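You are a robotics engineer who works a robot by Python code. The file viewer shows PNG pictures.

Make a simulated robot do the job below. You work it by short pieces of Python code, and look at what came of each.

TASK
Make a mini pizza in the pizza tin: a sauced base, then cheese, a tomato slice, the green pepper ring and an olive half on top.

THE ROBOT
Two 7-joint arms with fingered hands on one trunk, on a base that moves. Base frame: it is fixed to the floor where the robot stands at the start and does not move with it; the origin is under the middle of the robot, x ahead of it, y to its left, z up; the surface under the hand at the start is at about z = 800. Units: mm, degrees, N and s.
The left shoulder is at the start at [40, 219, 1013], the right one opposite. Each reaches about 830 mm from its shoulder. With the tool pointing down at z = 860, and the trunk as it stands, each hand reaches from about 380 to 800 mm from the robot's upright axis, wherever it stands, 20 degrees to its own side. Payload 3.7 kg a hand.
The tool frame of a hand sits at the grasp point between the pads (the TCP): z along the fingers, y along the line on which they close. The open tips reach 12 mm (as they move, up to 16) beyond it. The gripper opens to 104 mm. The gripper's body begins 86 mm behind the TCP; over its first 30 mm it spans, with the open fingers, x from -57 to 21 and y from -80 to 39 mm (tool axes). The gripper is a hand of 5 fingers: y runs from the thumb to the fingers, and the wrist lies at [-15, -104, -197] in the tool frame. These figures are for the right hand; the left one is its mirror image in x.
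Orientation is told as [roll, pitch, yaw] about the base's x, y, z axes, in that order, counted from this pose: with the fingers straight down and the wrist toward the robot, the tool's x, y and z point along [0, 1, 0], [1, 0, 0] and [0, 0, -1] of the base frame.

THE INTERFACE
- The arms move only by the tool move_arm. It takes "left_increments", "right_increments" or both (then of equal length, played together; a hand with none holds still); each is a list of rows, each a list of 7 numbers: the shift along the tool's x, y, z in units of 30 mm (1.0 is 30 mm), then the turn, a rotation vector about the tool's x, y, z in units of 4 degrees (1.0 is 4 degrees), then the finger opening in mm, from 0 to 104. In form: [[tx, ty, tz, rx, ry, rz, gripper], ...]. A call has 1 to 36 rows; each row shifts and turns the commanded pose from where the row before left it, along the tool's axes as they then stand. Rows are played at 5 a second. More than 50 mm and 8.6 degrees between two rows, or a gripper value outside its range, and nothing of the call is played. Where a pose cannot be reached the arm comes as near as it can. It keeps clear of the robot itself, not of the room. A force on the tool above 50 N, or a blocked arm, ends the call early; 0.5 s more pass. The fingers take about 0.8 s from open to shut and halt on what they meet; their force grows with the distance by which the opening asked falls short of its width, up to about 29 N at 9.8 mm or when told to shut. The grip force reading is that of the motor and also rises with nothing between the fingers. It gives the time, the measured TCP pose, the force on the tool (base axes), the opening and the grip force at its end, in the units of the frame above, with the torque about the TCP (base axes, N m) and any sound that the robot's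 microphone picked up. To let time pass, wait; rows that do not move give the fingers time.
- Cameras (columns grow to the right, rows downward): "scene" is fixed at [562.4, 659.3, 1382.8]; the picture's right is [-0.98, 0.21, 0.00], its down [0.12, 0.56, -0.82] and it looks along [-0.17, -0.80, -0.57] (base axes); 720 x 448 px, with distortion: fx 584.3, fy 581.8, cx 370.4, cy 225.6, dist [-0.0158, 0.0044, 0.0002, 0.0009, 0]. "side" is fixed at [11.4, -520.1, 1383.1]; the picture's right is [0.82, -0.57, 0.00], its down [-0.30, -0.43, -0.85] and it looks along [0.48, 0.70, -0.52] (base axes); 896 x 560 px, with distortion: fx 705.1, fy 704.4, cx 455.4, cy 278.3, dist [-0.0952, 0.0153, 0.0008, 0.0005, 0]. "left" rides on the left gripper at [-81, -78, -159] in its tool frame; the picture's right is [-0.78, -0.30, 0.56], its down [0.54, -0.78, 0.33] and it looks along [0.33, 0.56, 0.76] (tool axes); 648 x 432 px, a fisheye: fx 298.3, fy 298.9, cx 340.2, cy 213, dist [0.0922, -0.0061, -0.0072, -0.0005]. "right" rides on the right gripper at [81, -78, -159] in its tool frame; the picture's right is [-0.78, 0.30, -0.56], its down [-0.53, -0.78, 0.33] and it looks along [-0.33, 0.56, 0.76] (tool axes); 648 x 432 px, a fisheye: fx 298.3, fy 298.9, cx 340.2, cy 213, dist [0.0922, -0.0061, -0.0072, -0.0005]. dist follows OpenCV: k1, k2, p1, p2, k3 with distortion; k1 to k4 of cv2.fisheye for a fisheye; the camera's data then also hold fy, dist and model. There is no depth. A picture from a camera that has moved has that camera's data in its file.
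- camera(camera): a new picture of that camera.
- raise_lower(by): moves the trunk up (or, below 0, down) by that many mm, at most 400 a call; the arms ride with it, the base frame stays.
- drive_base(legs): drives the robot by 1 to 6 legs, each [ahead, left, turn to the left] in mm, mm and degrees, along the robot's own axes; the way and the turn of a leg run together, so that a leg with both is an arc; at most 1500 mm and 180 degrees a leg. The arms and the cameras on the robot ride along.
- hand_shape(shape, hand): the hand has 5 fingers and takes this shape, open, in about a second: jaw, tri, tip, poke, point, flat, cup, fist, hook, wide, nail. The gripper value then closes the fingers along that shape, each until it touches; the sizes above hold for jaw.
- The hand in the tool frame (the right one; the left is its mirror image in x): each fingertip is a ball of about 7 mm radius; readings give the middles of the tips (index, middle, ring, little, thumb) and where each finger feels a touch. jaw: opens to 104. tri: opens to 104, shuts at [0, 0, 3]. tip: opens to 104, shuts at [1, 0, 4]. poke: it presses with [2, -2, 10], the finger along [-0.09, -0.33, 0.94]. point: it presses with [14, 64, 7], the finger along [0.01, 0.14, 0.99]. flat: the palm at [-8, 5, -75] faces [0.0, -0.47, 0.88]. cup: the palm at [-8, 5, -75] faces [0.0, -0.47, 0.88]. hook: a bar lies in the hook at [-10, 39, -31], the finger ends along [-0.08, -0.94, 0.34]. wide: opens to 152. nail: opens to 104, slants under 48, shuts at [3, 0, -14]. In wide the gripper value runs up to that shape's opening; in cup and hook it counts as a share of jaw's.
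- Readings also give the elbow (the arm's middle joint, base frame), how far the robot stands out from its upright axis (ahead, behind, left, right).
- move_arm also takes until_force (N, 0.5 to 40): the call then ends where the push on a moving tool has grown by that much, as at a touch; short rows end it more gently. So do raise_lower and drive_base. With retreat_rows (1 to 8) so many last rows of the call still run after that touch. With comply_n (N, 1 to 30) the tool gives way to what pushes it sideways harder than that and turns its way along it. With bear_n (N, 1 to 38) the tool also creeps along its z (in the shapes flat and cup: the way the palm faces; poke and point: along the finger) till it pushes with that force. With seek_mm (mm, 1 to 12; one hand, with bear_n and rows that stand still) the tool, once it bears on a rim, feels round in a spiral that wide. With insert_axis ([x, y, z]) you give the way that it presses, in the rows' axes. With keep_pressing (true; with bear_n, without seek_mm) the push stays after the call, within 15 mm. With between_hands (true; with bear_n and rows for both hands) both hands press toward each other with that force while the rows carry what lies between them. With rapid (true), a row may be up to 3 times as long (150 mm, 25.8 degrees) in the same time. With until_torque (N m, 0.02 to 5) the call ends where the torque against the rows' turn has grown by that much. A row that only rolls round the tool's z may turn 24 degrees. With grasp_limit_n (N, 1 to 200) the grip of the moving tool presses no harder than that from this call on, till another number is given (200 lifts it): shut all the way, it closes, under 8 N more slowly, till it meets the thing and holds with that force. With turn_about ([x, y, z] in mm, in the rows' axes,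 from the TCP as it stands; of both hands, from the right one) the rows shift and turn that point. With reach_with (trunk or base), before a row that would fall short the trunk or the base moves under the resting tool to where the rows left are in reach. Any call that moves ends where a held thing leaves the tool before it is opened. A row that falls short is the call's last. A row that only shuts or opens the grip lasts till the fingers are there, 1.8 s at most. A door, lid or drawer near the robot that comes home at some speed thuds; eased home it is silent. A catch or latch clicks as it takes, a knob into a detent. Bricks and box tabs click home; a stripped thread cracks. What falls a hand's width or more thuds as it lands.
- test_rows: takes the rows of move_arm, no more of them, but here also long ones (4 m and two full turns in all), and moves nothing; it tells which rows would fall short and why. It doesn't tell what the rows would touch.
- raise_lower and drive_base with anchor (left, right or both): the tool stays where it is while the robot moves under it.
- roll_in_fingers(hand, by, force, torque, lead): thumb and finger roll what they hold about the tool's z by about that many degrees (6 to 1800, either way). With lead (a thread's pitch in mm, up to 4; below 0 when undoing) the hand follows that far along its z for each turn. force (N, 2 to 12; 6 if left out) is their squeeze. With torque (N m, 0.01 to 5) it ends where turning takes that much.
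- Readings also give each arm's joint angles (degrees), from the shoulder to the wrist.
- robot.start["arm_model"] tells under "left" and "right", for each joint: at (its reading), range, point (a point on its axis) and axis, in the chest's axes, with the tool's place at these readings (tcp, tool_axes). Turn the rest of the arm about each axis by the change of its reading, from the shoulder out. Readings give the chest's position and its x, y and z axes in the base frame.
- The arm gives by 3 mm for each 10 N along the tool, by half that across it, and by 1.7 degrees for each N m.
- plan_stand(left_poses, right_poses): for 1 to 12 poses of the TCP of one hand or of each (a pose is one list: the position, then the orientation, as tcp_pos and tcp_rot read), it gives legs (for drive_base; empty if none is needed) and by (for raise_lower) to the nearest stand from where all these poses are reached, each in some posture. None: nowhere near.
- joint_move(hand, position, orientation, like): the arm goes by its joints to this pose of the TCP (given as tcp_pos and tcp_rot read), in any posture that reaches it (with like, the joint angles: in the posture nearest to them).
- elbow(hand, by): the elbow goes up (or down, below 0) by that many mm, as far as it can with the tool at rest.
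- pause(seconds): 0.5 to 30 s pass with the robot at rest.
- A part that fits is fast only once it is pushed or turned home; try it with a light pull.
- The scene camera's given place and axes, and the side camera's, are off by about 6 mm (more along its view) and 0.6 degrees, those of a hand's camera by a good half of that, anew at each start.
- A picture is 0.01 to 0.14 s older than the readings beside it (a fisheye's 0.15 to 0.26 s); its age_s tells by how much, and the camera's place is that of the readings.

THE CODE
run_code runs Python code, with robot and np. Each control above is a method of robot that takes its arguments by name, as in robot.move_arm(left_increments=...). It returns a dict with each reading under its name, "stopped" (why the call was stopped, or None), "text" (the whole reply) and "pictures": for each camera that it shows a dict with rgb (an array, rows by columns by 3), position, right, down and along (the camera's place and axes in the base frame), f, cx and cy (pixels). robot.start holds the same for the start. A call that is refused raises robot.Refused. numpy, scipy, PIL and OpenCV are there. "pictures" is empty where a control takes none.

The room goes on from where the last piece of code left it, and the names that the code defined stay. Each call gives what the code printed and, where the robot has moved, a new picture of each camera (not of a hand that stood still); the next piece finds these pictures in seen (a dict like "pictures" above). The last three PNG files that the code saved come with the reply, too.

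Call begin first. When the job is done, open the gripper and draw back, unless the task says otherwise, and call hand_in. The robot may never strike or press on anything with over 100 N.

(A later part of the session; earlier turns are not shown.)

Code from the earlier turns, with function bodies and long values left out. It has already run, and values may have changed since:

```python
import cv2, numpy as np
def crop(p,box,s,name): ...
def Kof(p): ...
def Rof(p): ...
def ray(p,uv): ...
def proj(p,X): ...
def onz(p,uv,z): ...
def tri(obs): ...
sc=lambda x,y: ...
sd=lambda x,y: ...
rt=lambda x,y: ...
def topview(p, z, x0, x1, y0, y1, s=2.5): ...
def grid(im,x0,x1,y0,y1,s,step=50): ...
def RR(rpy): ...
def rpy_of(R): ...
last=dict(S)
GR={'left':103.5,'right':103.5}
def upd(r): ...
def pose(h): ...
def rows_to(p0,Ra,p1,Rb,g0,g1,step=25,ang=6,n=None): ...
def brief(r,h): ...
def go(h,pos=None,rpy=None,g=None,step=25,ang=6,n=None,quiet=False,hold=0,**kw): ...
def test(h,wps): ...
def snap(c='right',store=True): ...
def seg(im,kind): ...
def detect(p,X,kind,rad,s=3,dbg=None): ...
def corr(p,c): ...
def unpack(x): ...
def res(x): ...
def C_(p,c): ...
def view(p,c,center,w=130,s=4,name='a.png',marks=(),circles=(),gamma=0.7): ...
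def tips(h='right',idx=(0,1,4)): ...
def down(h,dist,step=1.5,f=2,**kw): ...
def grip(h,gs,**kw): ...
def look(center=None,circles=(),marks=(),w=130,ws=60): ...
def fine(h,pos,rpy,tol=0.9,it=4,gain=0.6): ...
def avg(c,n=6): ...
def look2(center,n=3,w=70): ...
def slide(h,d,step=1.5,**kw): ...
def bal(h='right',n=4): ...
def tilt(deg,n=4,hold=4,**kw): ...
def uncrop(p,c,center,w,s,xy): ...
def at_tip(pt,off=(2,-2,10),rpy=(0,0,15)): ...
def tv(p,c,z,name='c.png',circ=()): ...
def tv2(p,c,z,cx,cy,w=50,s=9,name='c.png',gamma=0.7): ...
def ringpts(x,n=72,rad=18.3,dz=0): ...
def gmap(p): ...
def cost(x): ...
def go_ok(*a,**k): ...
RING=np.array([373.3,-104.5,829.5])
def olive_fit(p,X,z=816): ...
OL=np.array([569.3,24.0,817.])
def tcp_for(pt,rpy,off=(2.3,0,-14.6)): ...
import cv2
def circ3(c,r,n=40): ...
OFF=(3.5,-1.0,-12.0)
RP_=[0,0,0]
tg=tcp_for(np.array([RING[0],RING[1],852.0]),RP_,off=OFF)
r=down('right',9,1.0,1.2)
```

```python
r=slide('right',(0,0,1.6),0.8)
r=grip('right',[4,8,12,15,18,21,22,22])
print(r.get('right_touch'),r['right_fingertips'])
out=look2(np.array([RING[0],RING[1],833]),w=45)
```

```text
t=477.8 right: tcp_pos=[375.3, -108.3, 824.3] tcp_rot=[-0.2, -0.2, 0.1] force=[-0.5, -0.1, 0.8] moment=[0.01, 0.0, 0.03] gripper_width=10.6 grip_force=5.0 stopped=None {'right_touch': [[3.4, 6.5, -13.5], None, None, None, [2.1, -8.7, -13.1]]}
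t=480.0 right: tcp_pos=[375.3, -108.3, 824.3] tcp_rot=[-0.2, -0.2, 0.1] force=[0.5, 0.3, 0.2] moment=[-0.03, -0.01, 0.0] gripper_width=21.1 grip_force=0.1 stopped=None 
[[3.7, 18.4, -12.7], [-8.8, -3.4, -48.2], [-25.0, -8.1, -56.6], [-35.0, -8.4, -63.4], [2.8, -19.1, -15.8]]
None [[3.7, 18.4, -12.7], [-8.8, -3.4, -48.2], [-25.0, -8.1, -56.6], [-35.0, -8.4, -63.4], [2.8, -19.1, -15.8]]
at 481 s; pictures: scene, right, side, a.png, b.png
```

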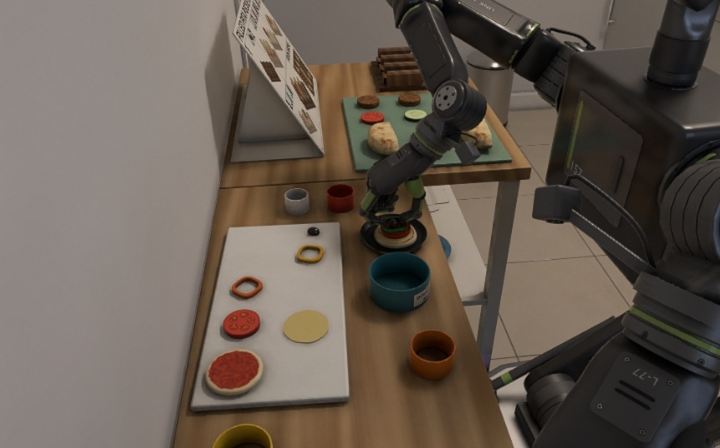

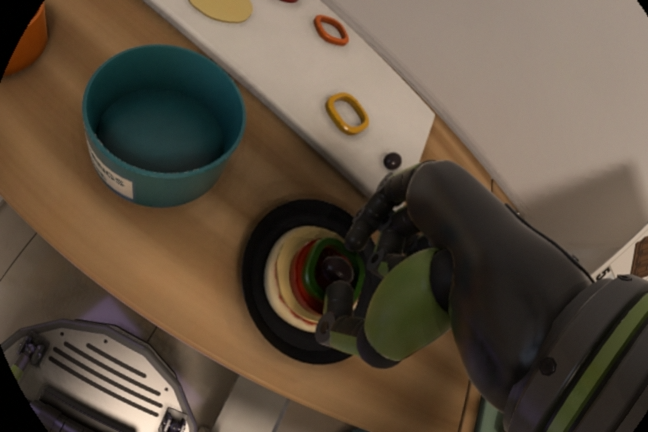

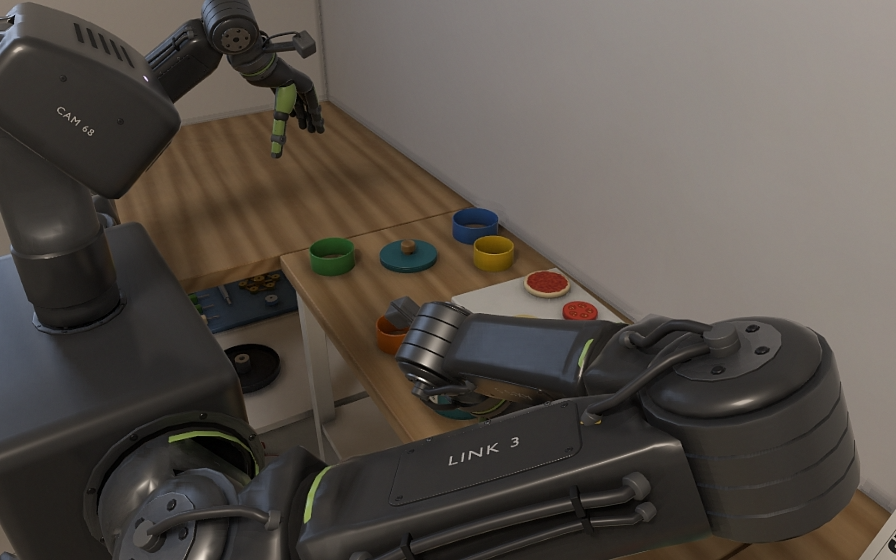

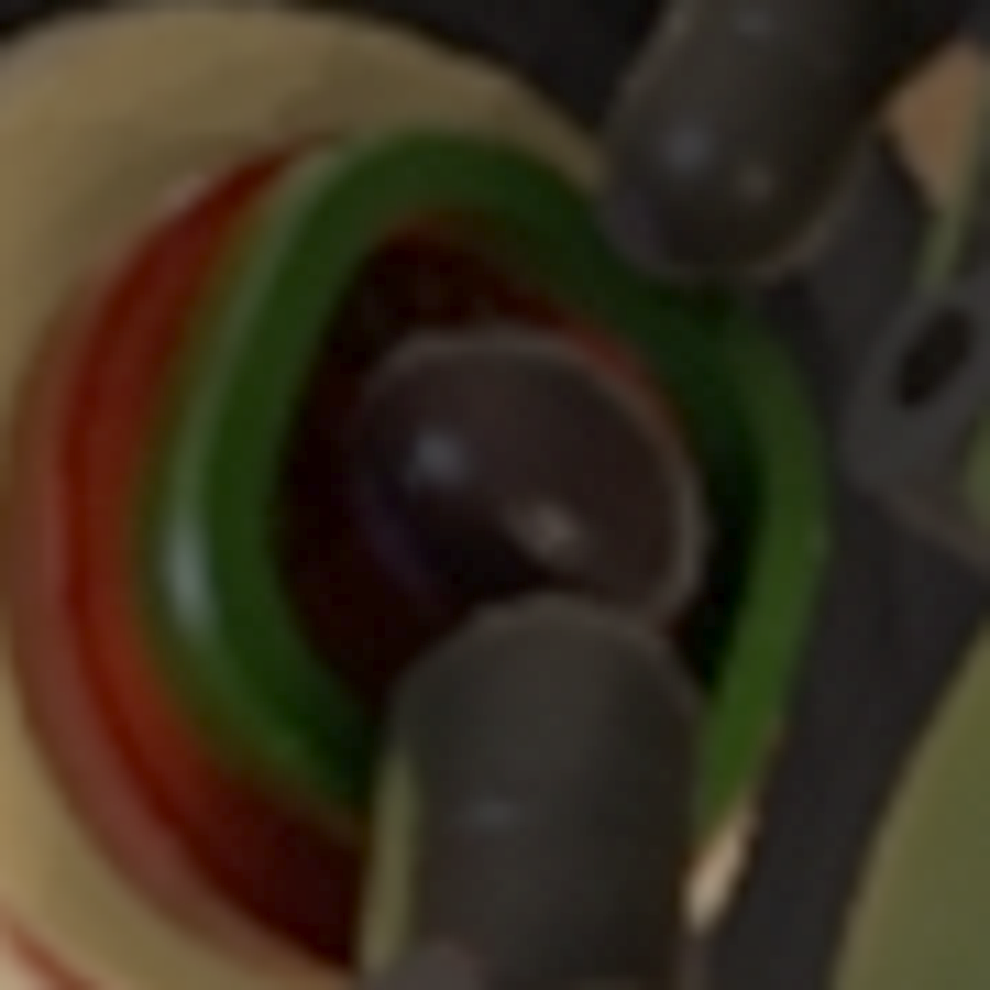

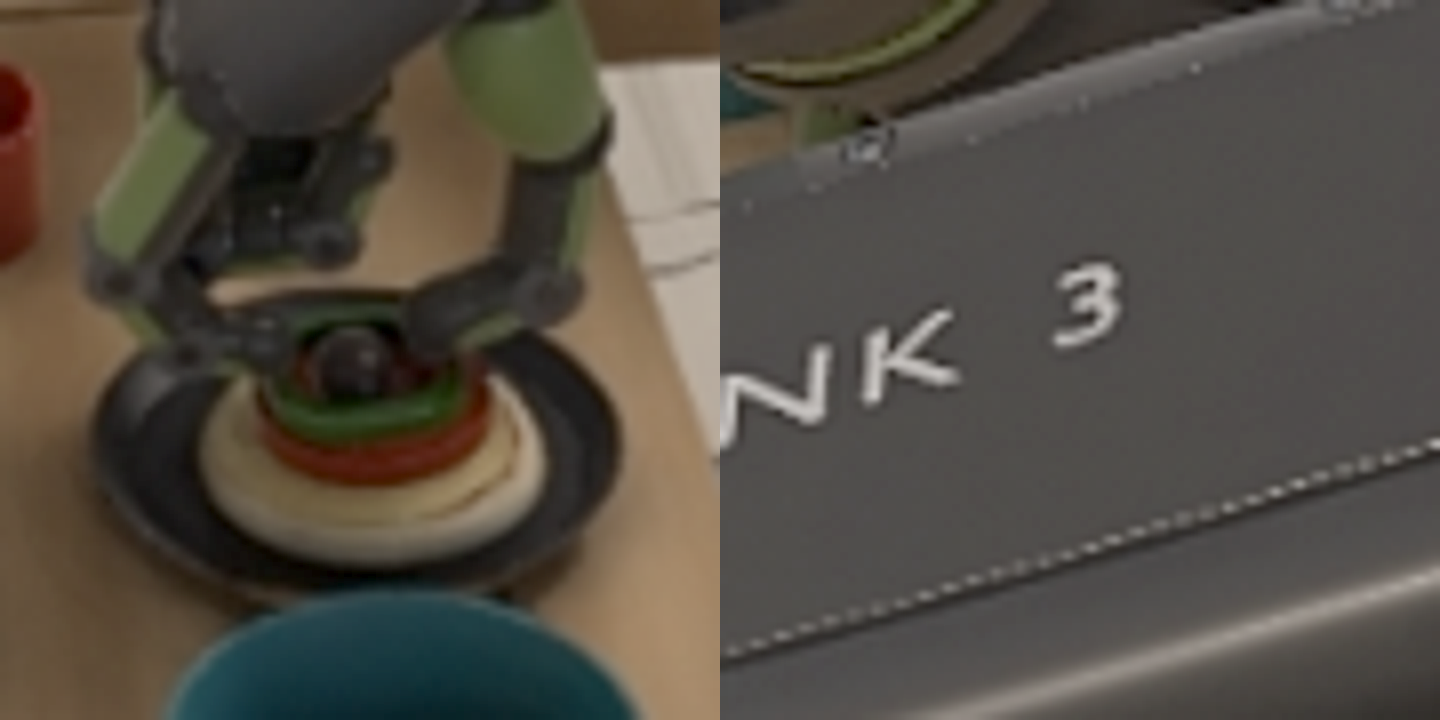

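```python
slide('right',(0,0,20),4)
go('right',[380,-112,880],[0,0,0],step=12)
go('right',[440,-160,890],[0,0,0],step=20)
out=look2(np.array([RING[0],RING[1],825]),w=50)
tv(out[0],'right',829)
```

```text
t=481.8 right: tcp_pos=[373.7, -106.7, 843.5] tcp_rot=[-0.2, -0.2, 0.1] force=[0.3, 0.2, 0.4] moment=[0.0, -0.02, -0.02] gripper_width=20.9 grip_force=0.0 stopped=None 
t=483.0 right: tcp_pos=[380.9, -113.2, 880.5] tcp_rot=[0.2, -0.1, 0.1] force=[-0.7, 0.2, 0.0] moment=[-0.01, -0.04, -0.02] gripper_width=20.9 grip_force=0.0 stopped=None 
t=484.3 right: tcp_pos=[441.0, -160.1, 889.2] tcp_rot=[0.2, 0.0, 0.1] force=[0.0, 0.2, -0.1] moment=[-0.02, 0.01, 0.03] gripper_width=20.9 grip_force=0.0 stopped=None
at 485 s; pictures: scene, right, side, a.png, b.png, c.png
```

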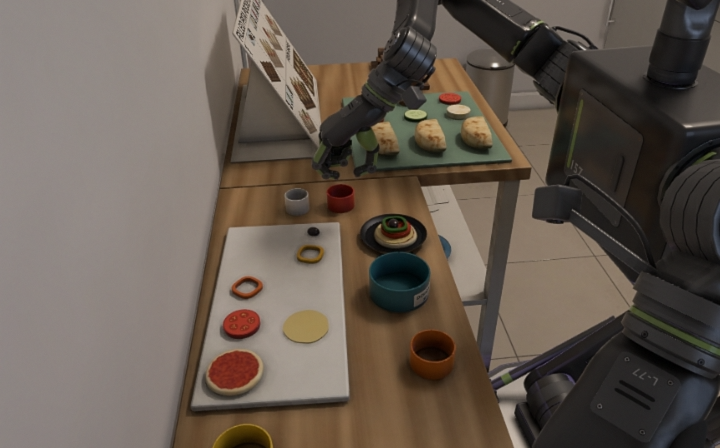

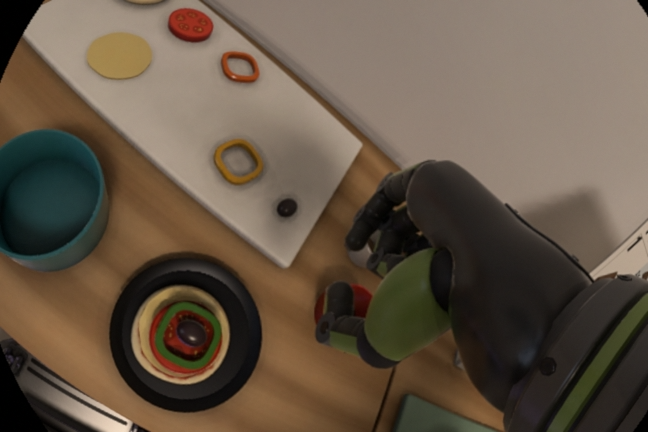

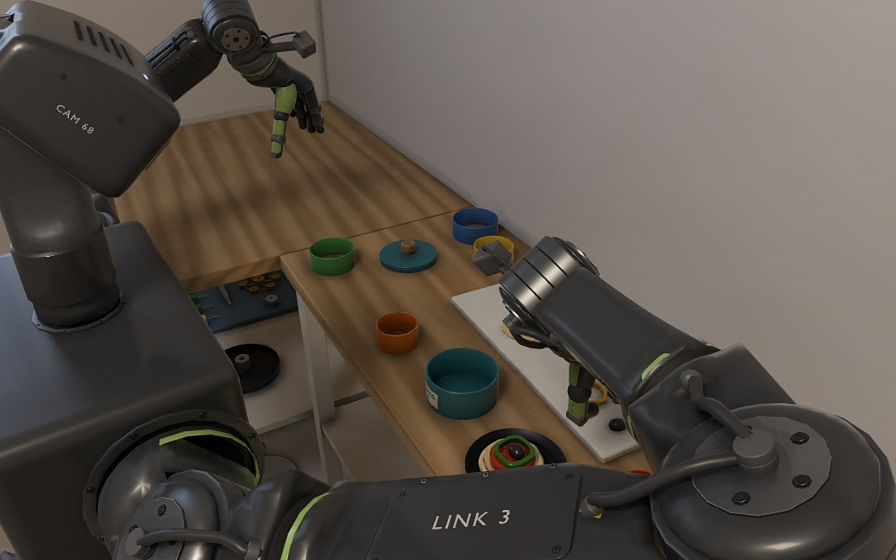

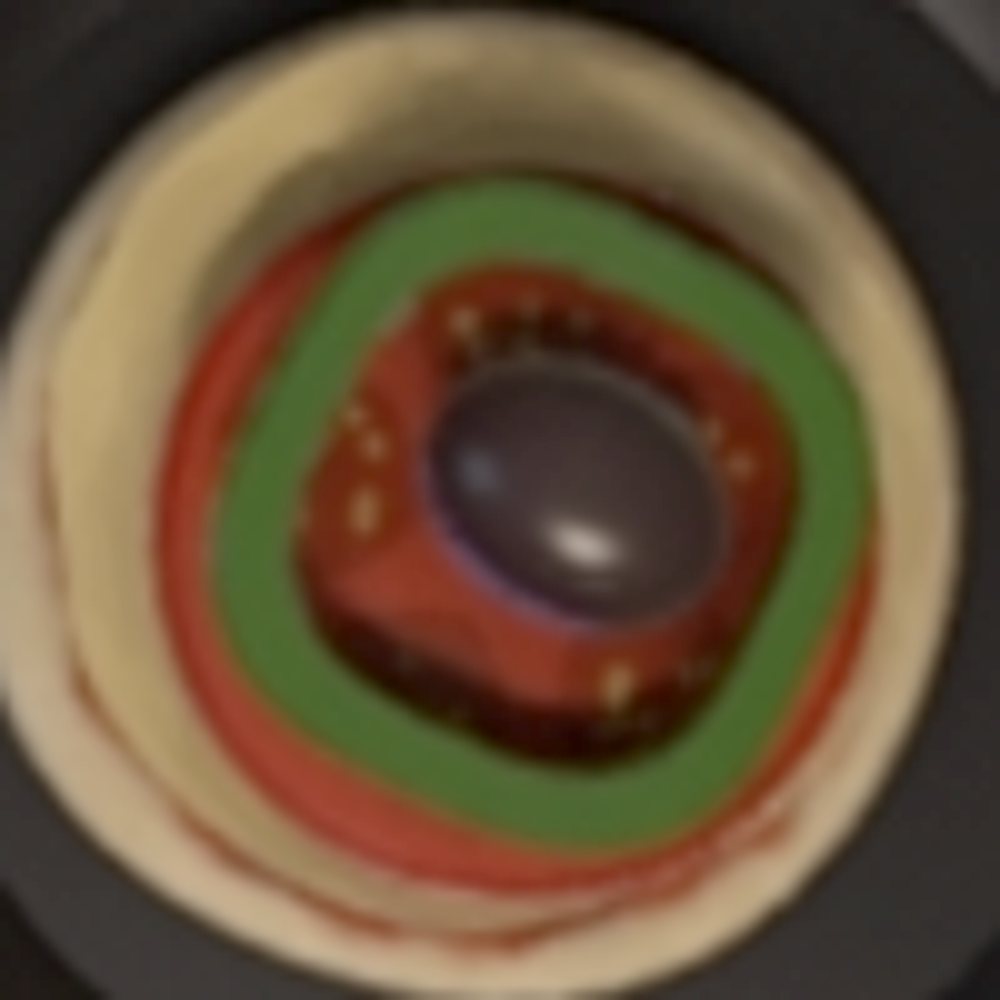

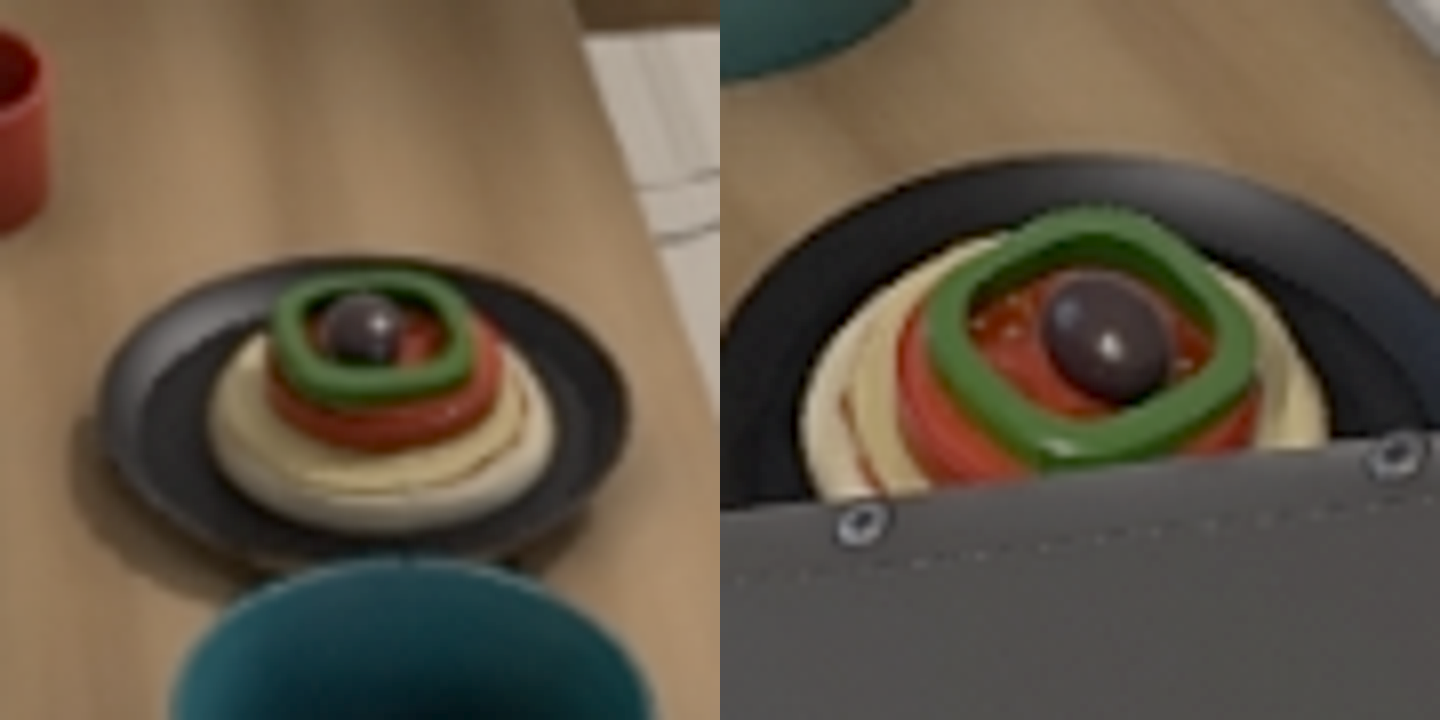

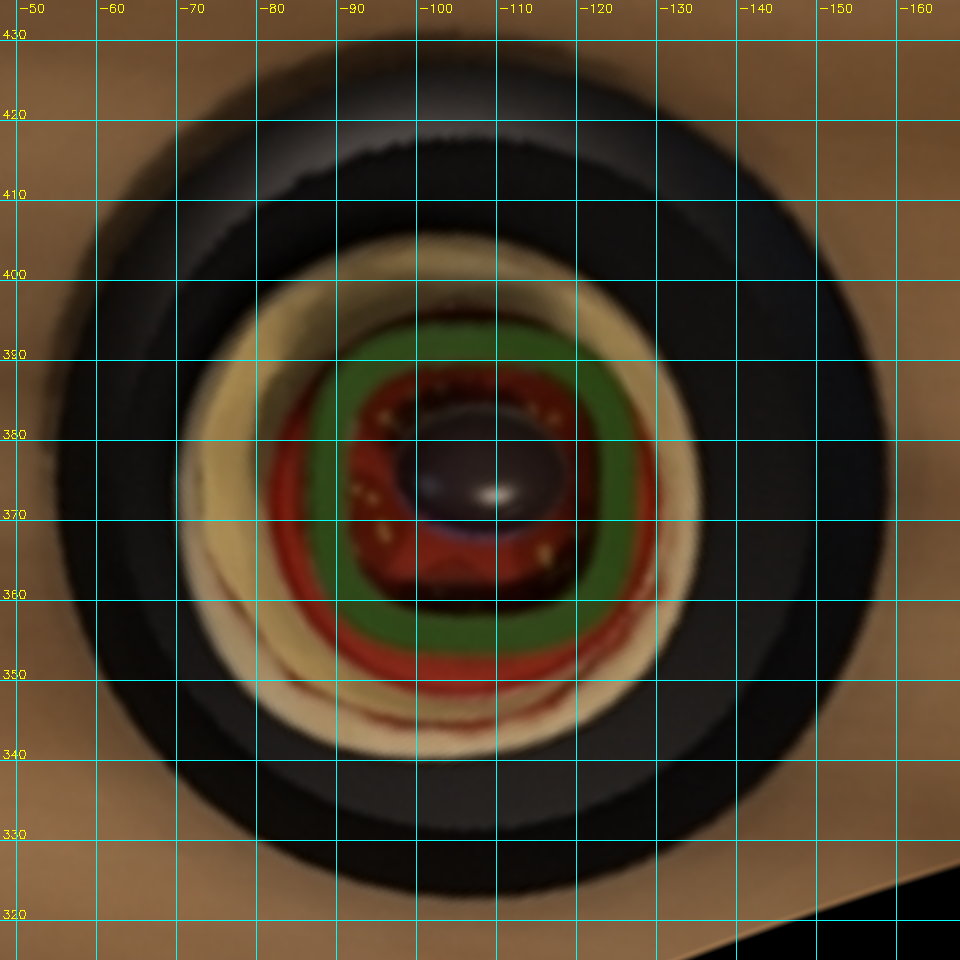

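```python
a0=out[0]['rgb'].astype(float)
r=robot.pause(seconds=15); upd(r)
o2=look2(np.array([RING[0],RING[1],825]),w=50)
a1=o2[0]['rgb'].astype(float)
d=np.abs(cv2.GaussianBlur(a0,(0,0),1)-cv2.GaussianBlur(a1,(0,0),1)).max(2)
print('max diff around the pizza',d[270:400,120:250].max(), 'elsewhere',d[30:250,60:300].max())
print(robot.start['right_tcp_pos'],robot.start['right_tcp_rot'])
test('right',[([440,-170,980],[0,0,0]),([400,-380,1010],[0,0,-25])])
```

```text
max diff around the pizza 15.744969716698833 elsewhere 10.88416273200076
[462.1, -194.6, 1118.7] [-0.1, 0.1, 0.0]
every row is in reach
right fingertips at the last pose, as now bent (base frame): [[418.0, -384.0, 1025.0], [393.0, -385.0, 1059.0], [383.0, -398.0, 1068.0], [378.0, -408.0, 1074.0], [384.0, -369.0, 1027.0]]
at 500 s; pictures: scene, side, a.png, b.png
```

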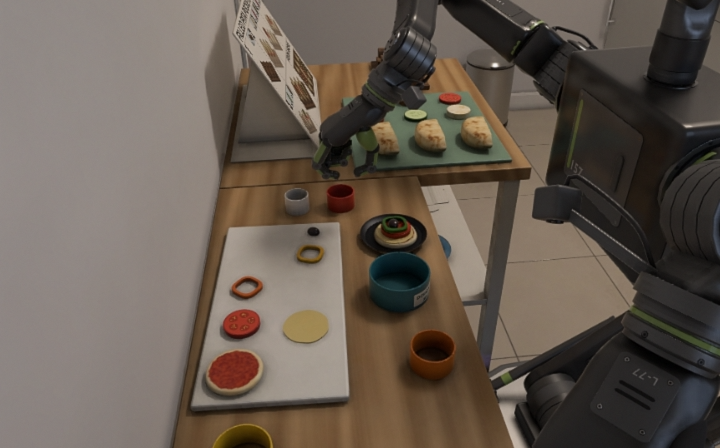

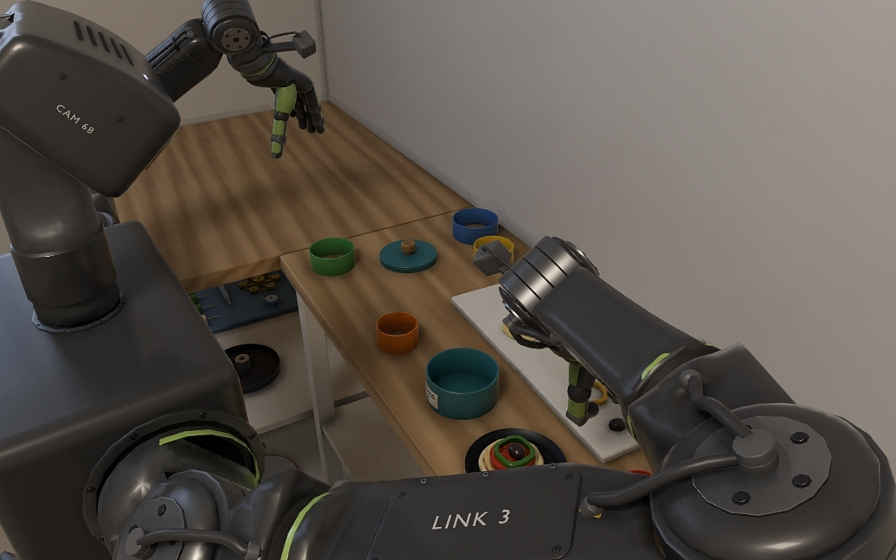

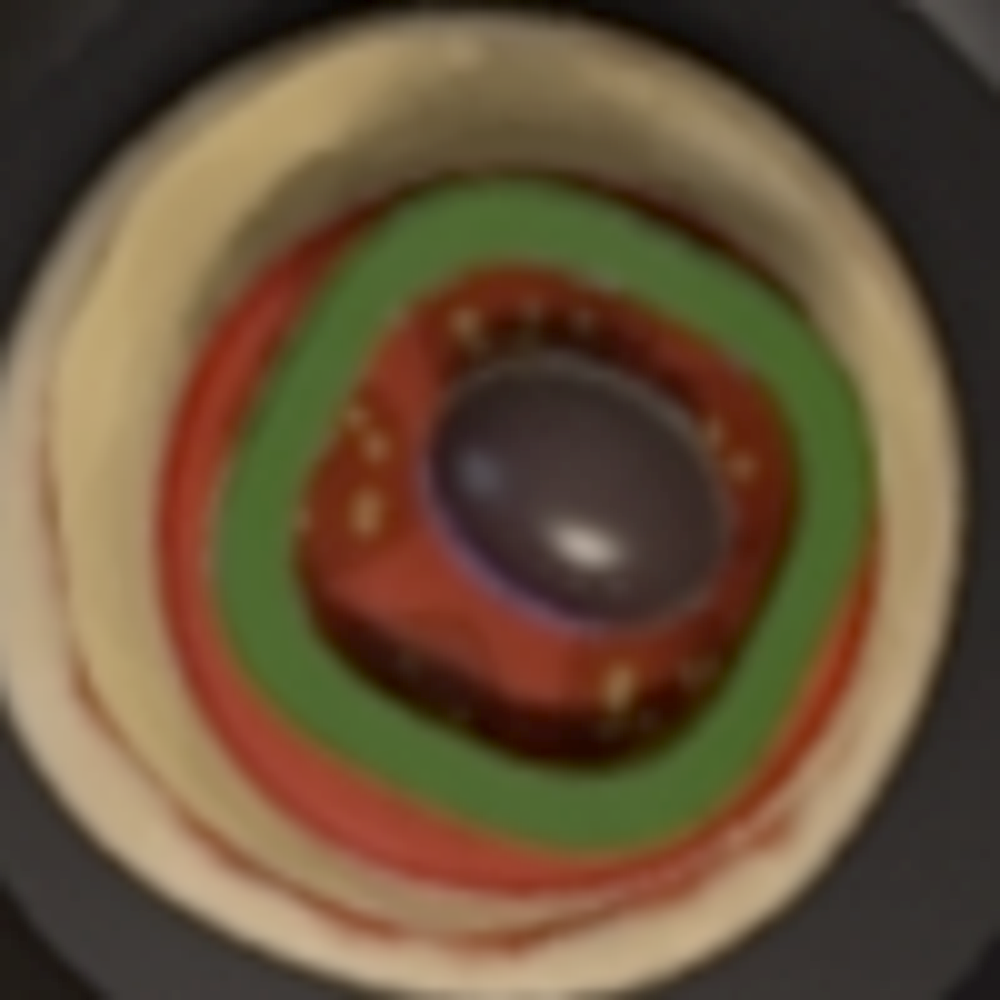

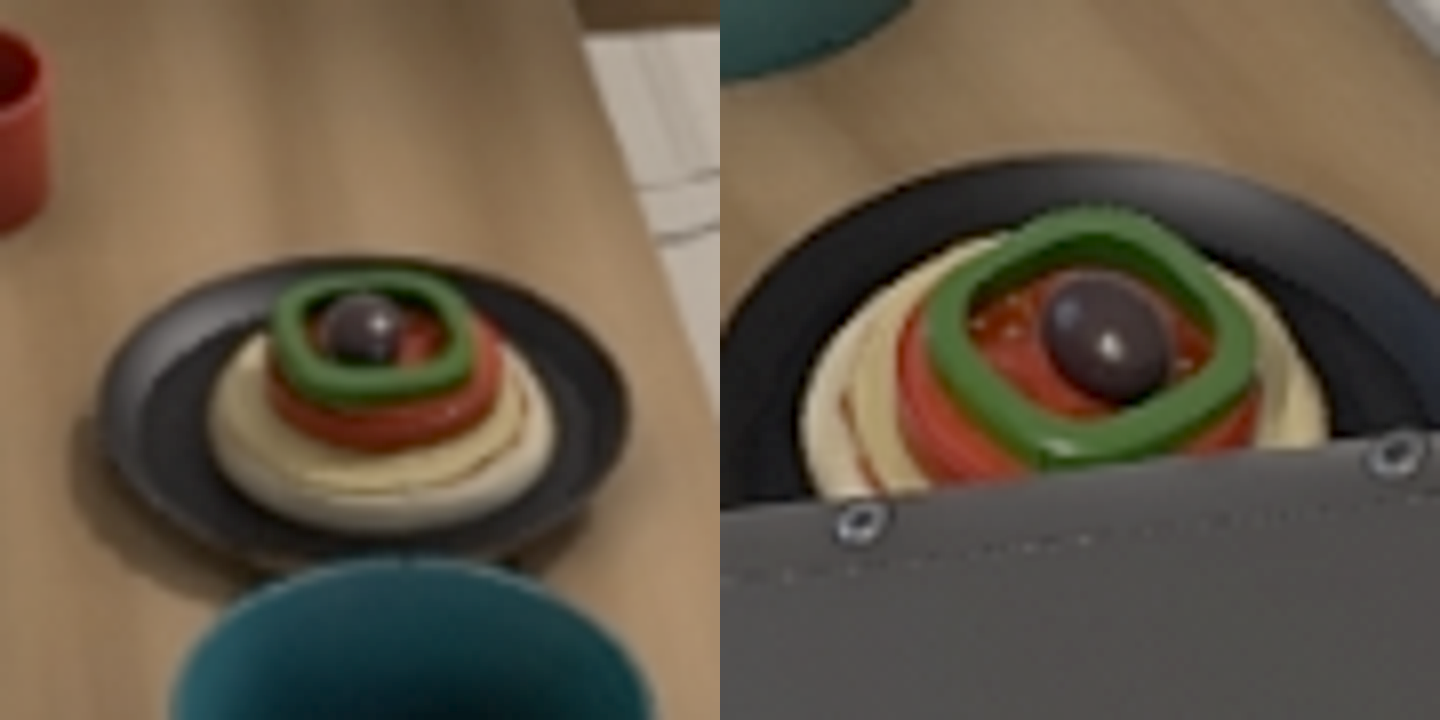

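```python
go('right',[445,-175,980],[0,0,0],step=20)
go('right',[455,-200,1080],[0,0,0],step=25)
r=robot.hand_shape(shape='jaw',hand='right'); upd(r); GR['right']=104
r=grip('right',[104,104])
from PIL import Image
sc1=robot.camera(camera='scene')['pictures']['scene']['rgb']; sd1=robot.camera(camera='side')['pictures']['side']['rgb']
sc0=robot.start['pictures']['scene']['rgb']; sd0=robot.start['pictures']['side']['rgb']
A=np.hstack([sc0[40:448,170:540],sc1[40:448,170:540]])
Image.fromarray(cv2.resize(A,None,fx=2,fy=2,interpolation=cv2.INTER_CUBIC)).save('a.png')
B=np.hstack([sd0[180:560,280:760],sd1[180:560,280:760]])
Image.fromarray(cv2.resize(B,None,fx=1.6,fy=1.6,interpolation=cv2.INTER_CUBIC)).save('b.png')
```

```text
t=501.6 right: tcp_pos=[446.1, -174.9, 980.2] tcp_rot=[-0.3, 0.0, 0.1] force=[0.3, -0.2, 0.2] moment=[-0.01, 0.01, 0.0] gripper_width=20.9 grip_force=0.0 stopped=None 
t=503.2 right: tcp_pos=[451.1, -198.1, 1080.2] tcp_rot=[0.0, 0.0, -0.2] force=[-1.1, 0.1, 0.2] moment=[0.02, 0.0, 0.04] gripper_width=20.9 grip_force=0.1 stopped=None 
t=505.3 right: tcp_pos=[451.0, -197.9, 1080.2] tcp_rot=[-0.1, 0.0, -0.2] force=[0.3, -0.7, -0.5] moment=[-0.01, -0.01, -0.01] gripper_width=100.9 grip_force=0.1 stopped=None 
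[[6.0, 59.6, 2.3], [-10.6, 59.5, 4.5], [-28.3, 59.4, -0.1], [-43.3, 54.9, -17.9], [0.1, -60.2, 2.6]]
at 505 s; pictures: scene, right, side, a.png, b.png
```

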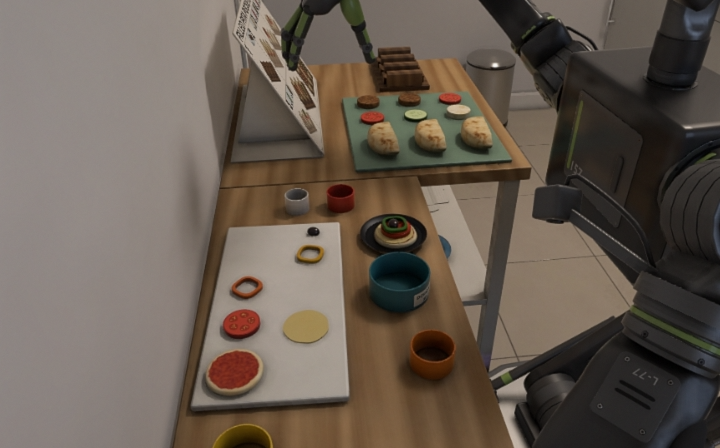

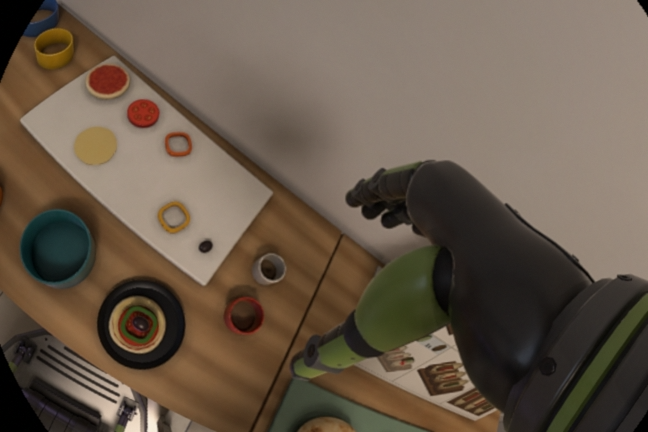

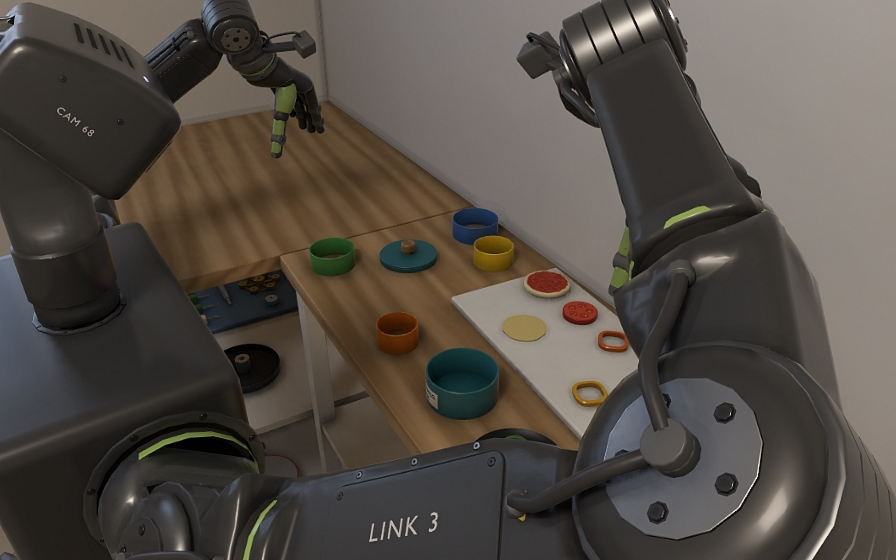

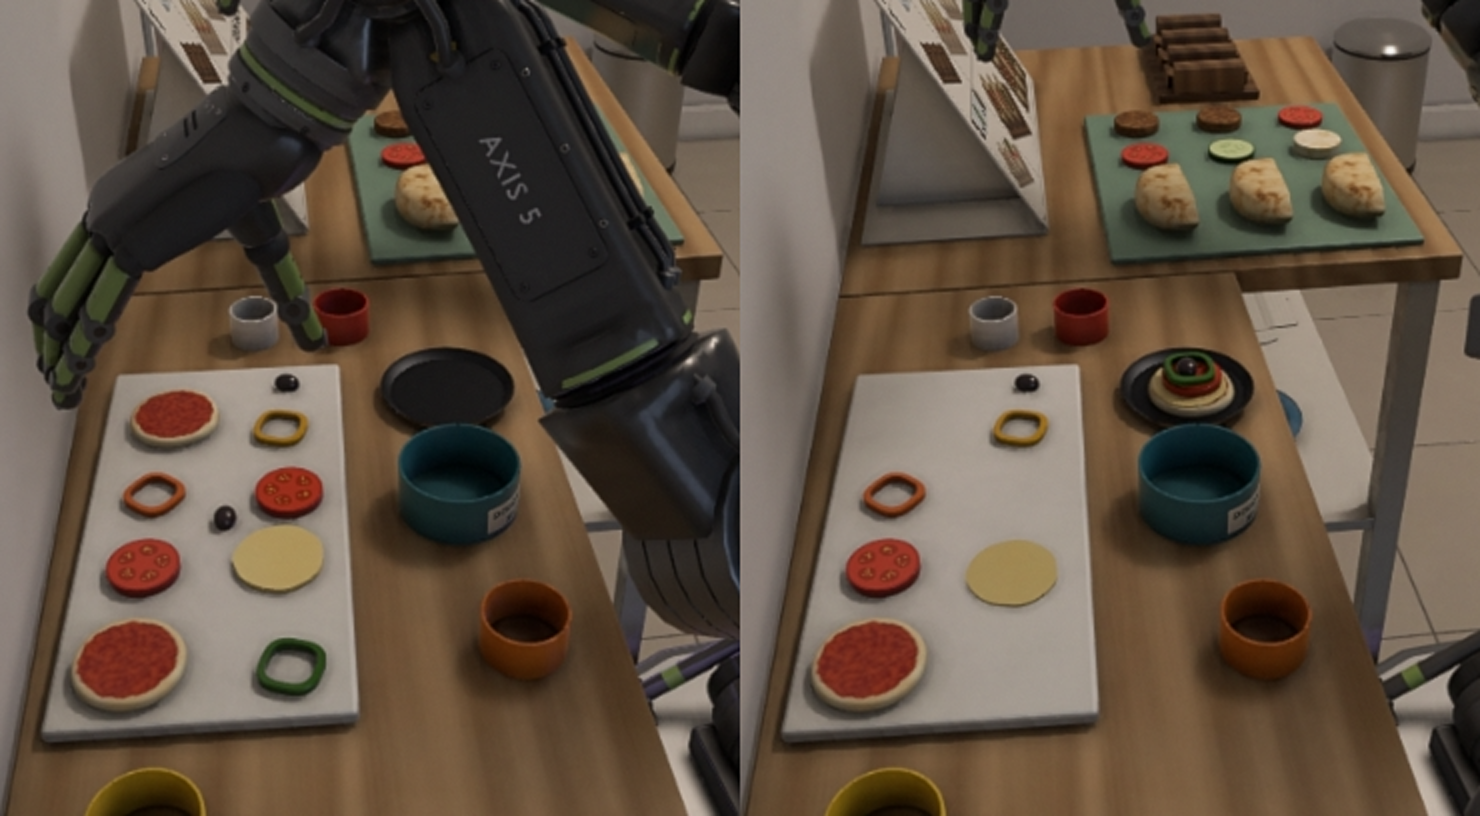

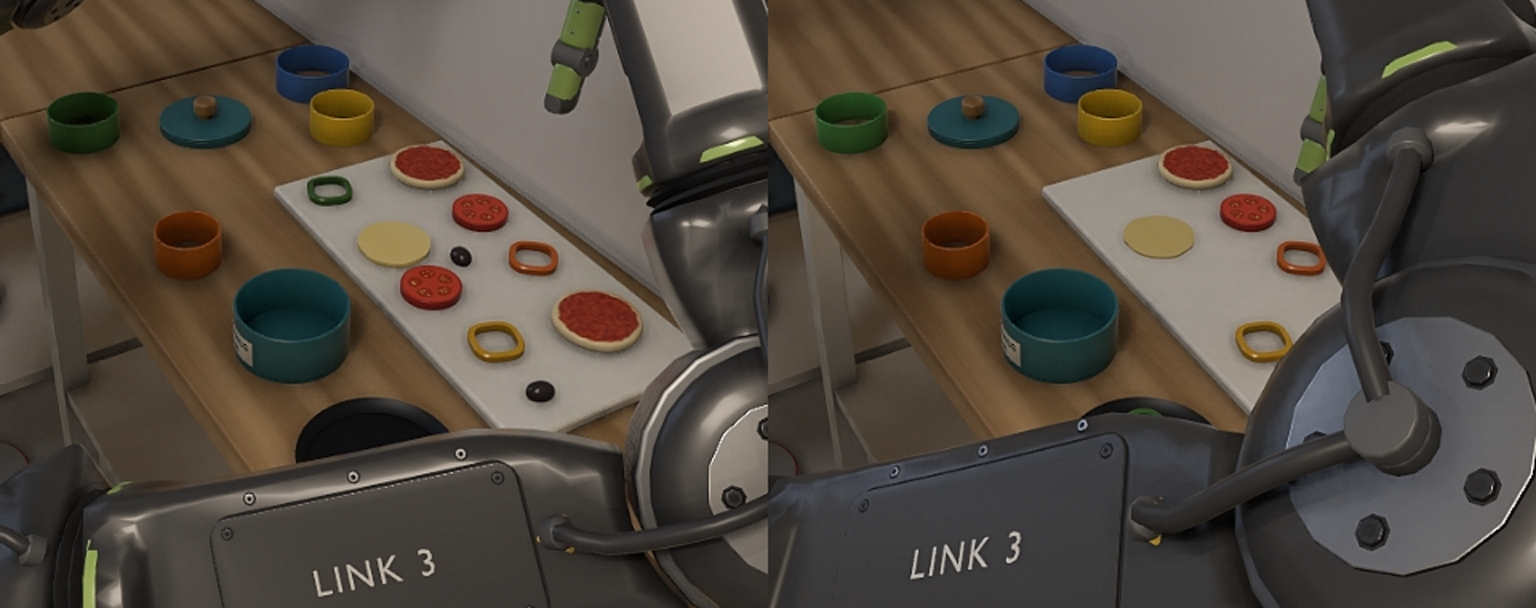

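Request:
hand_in()

```text
Handed in.
```

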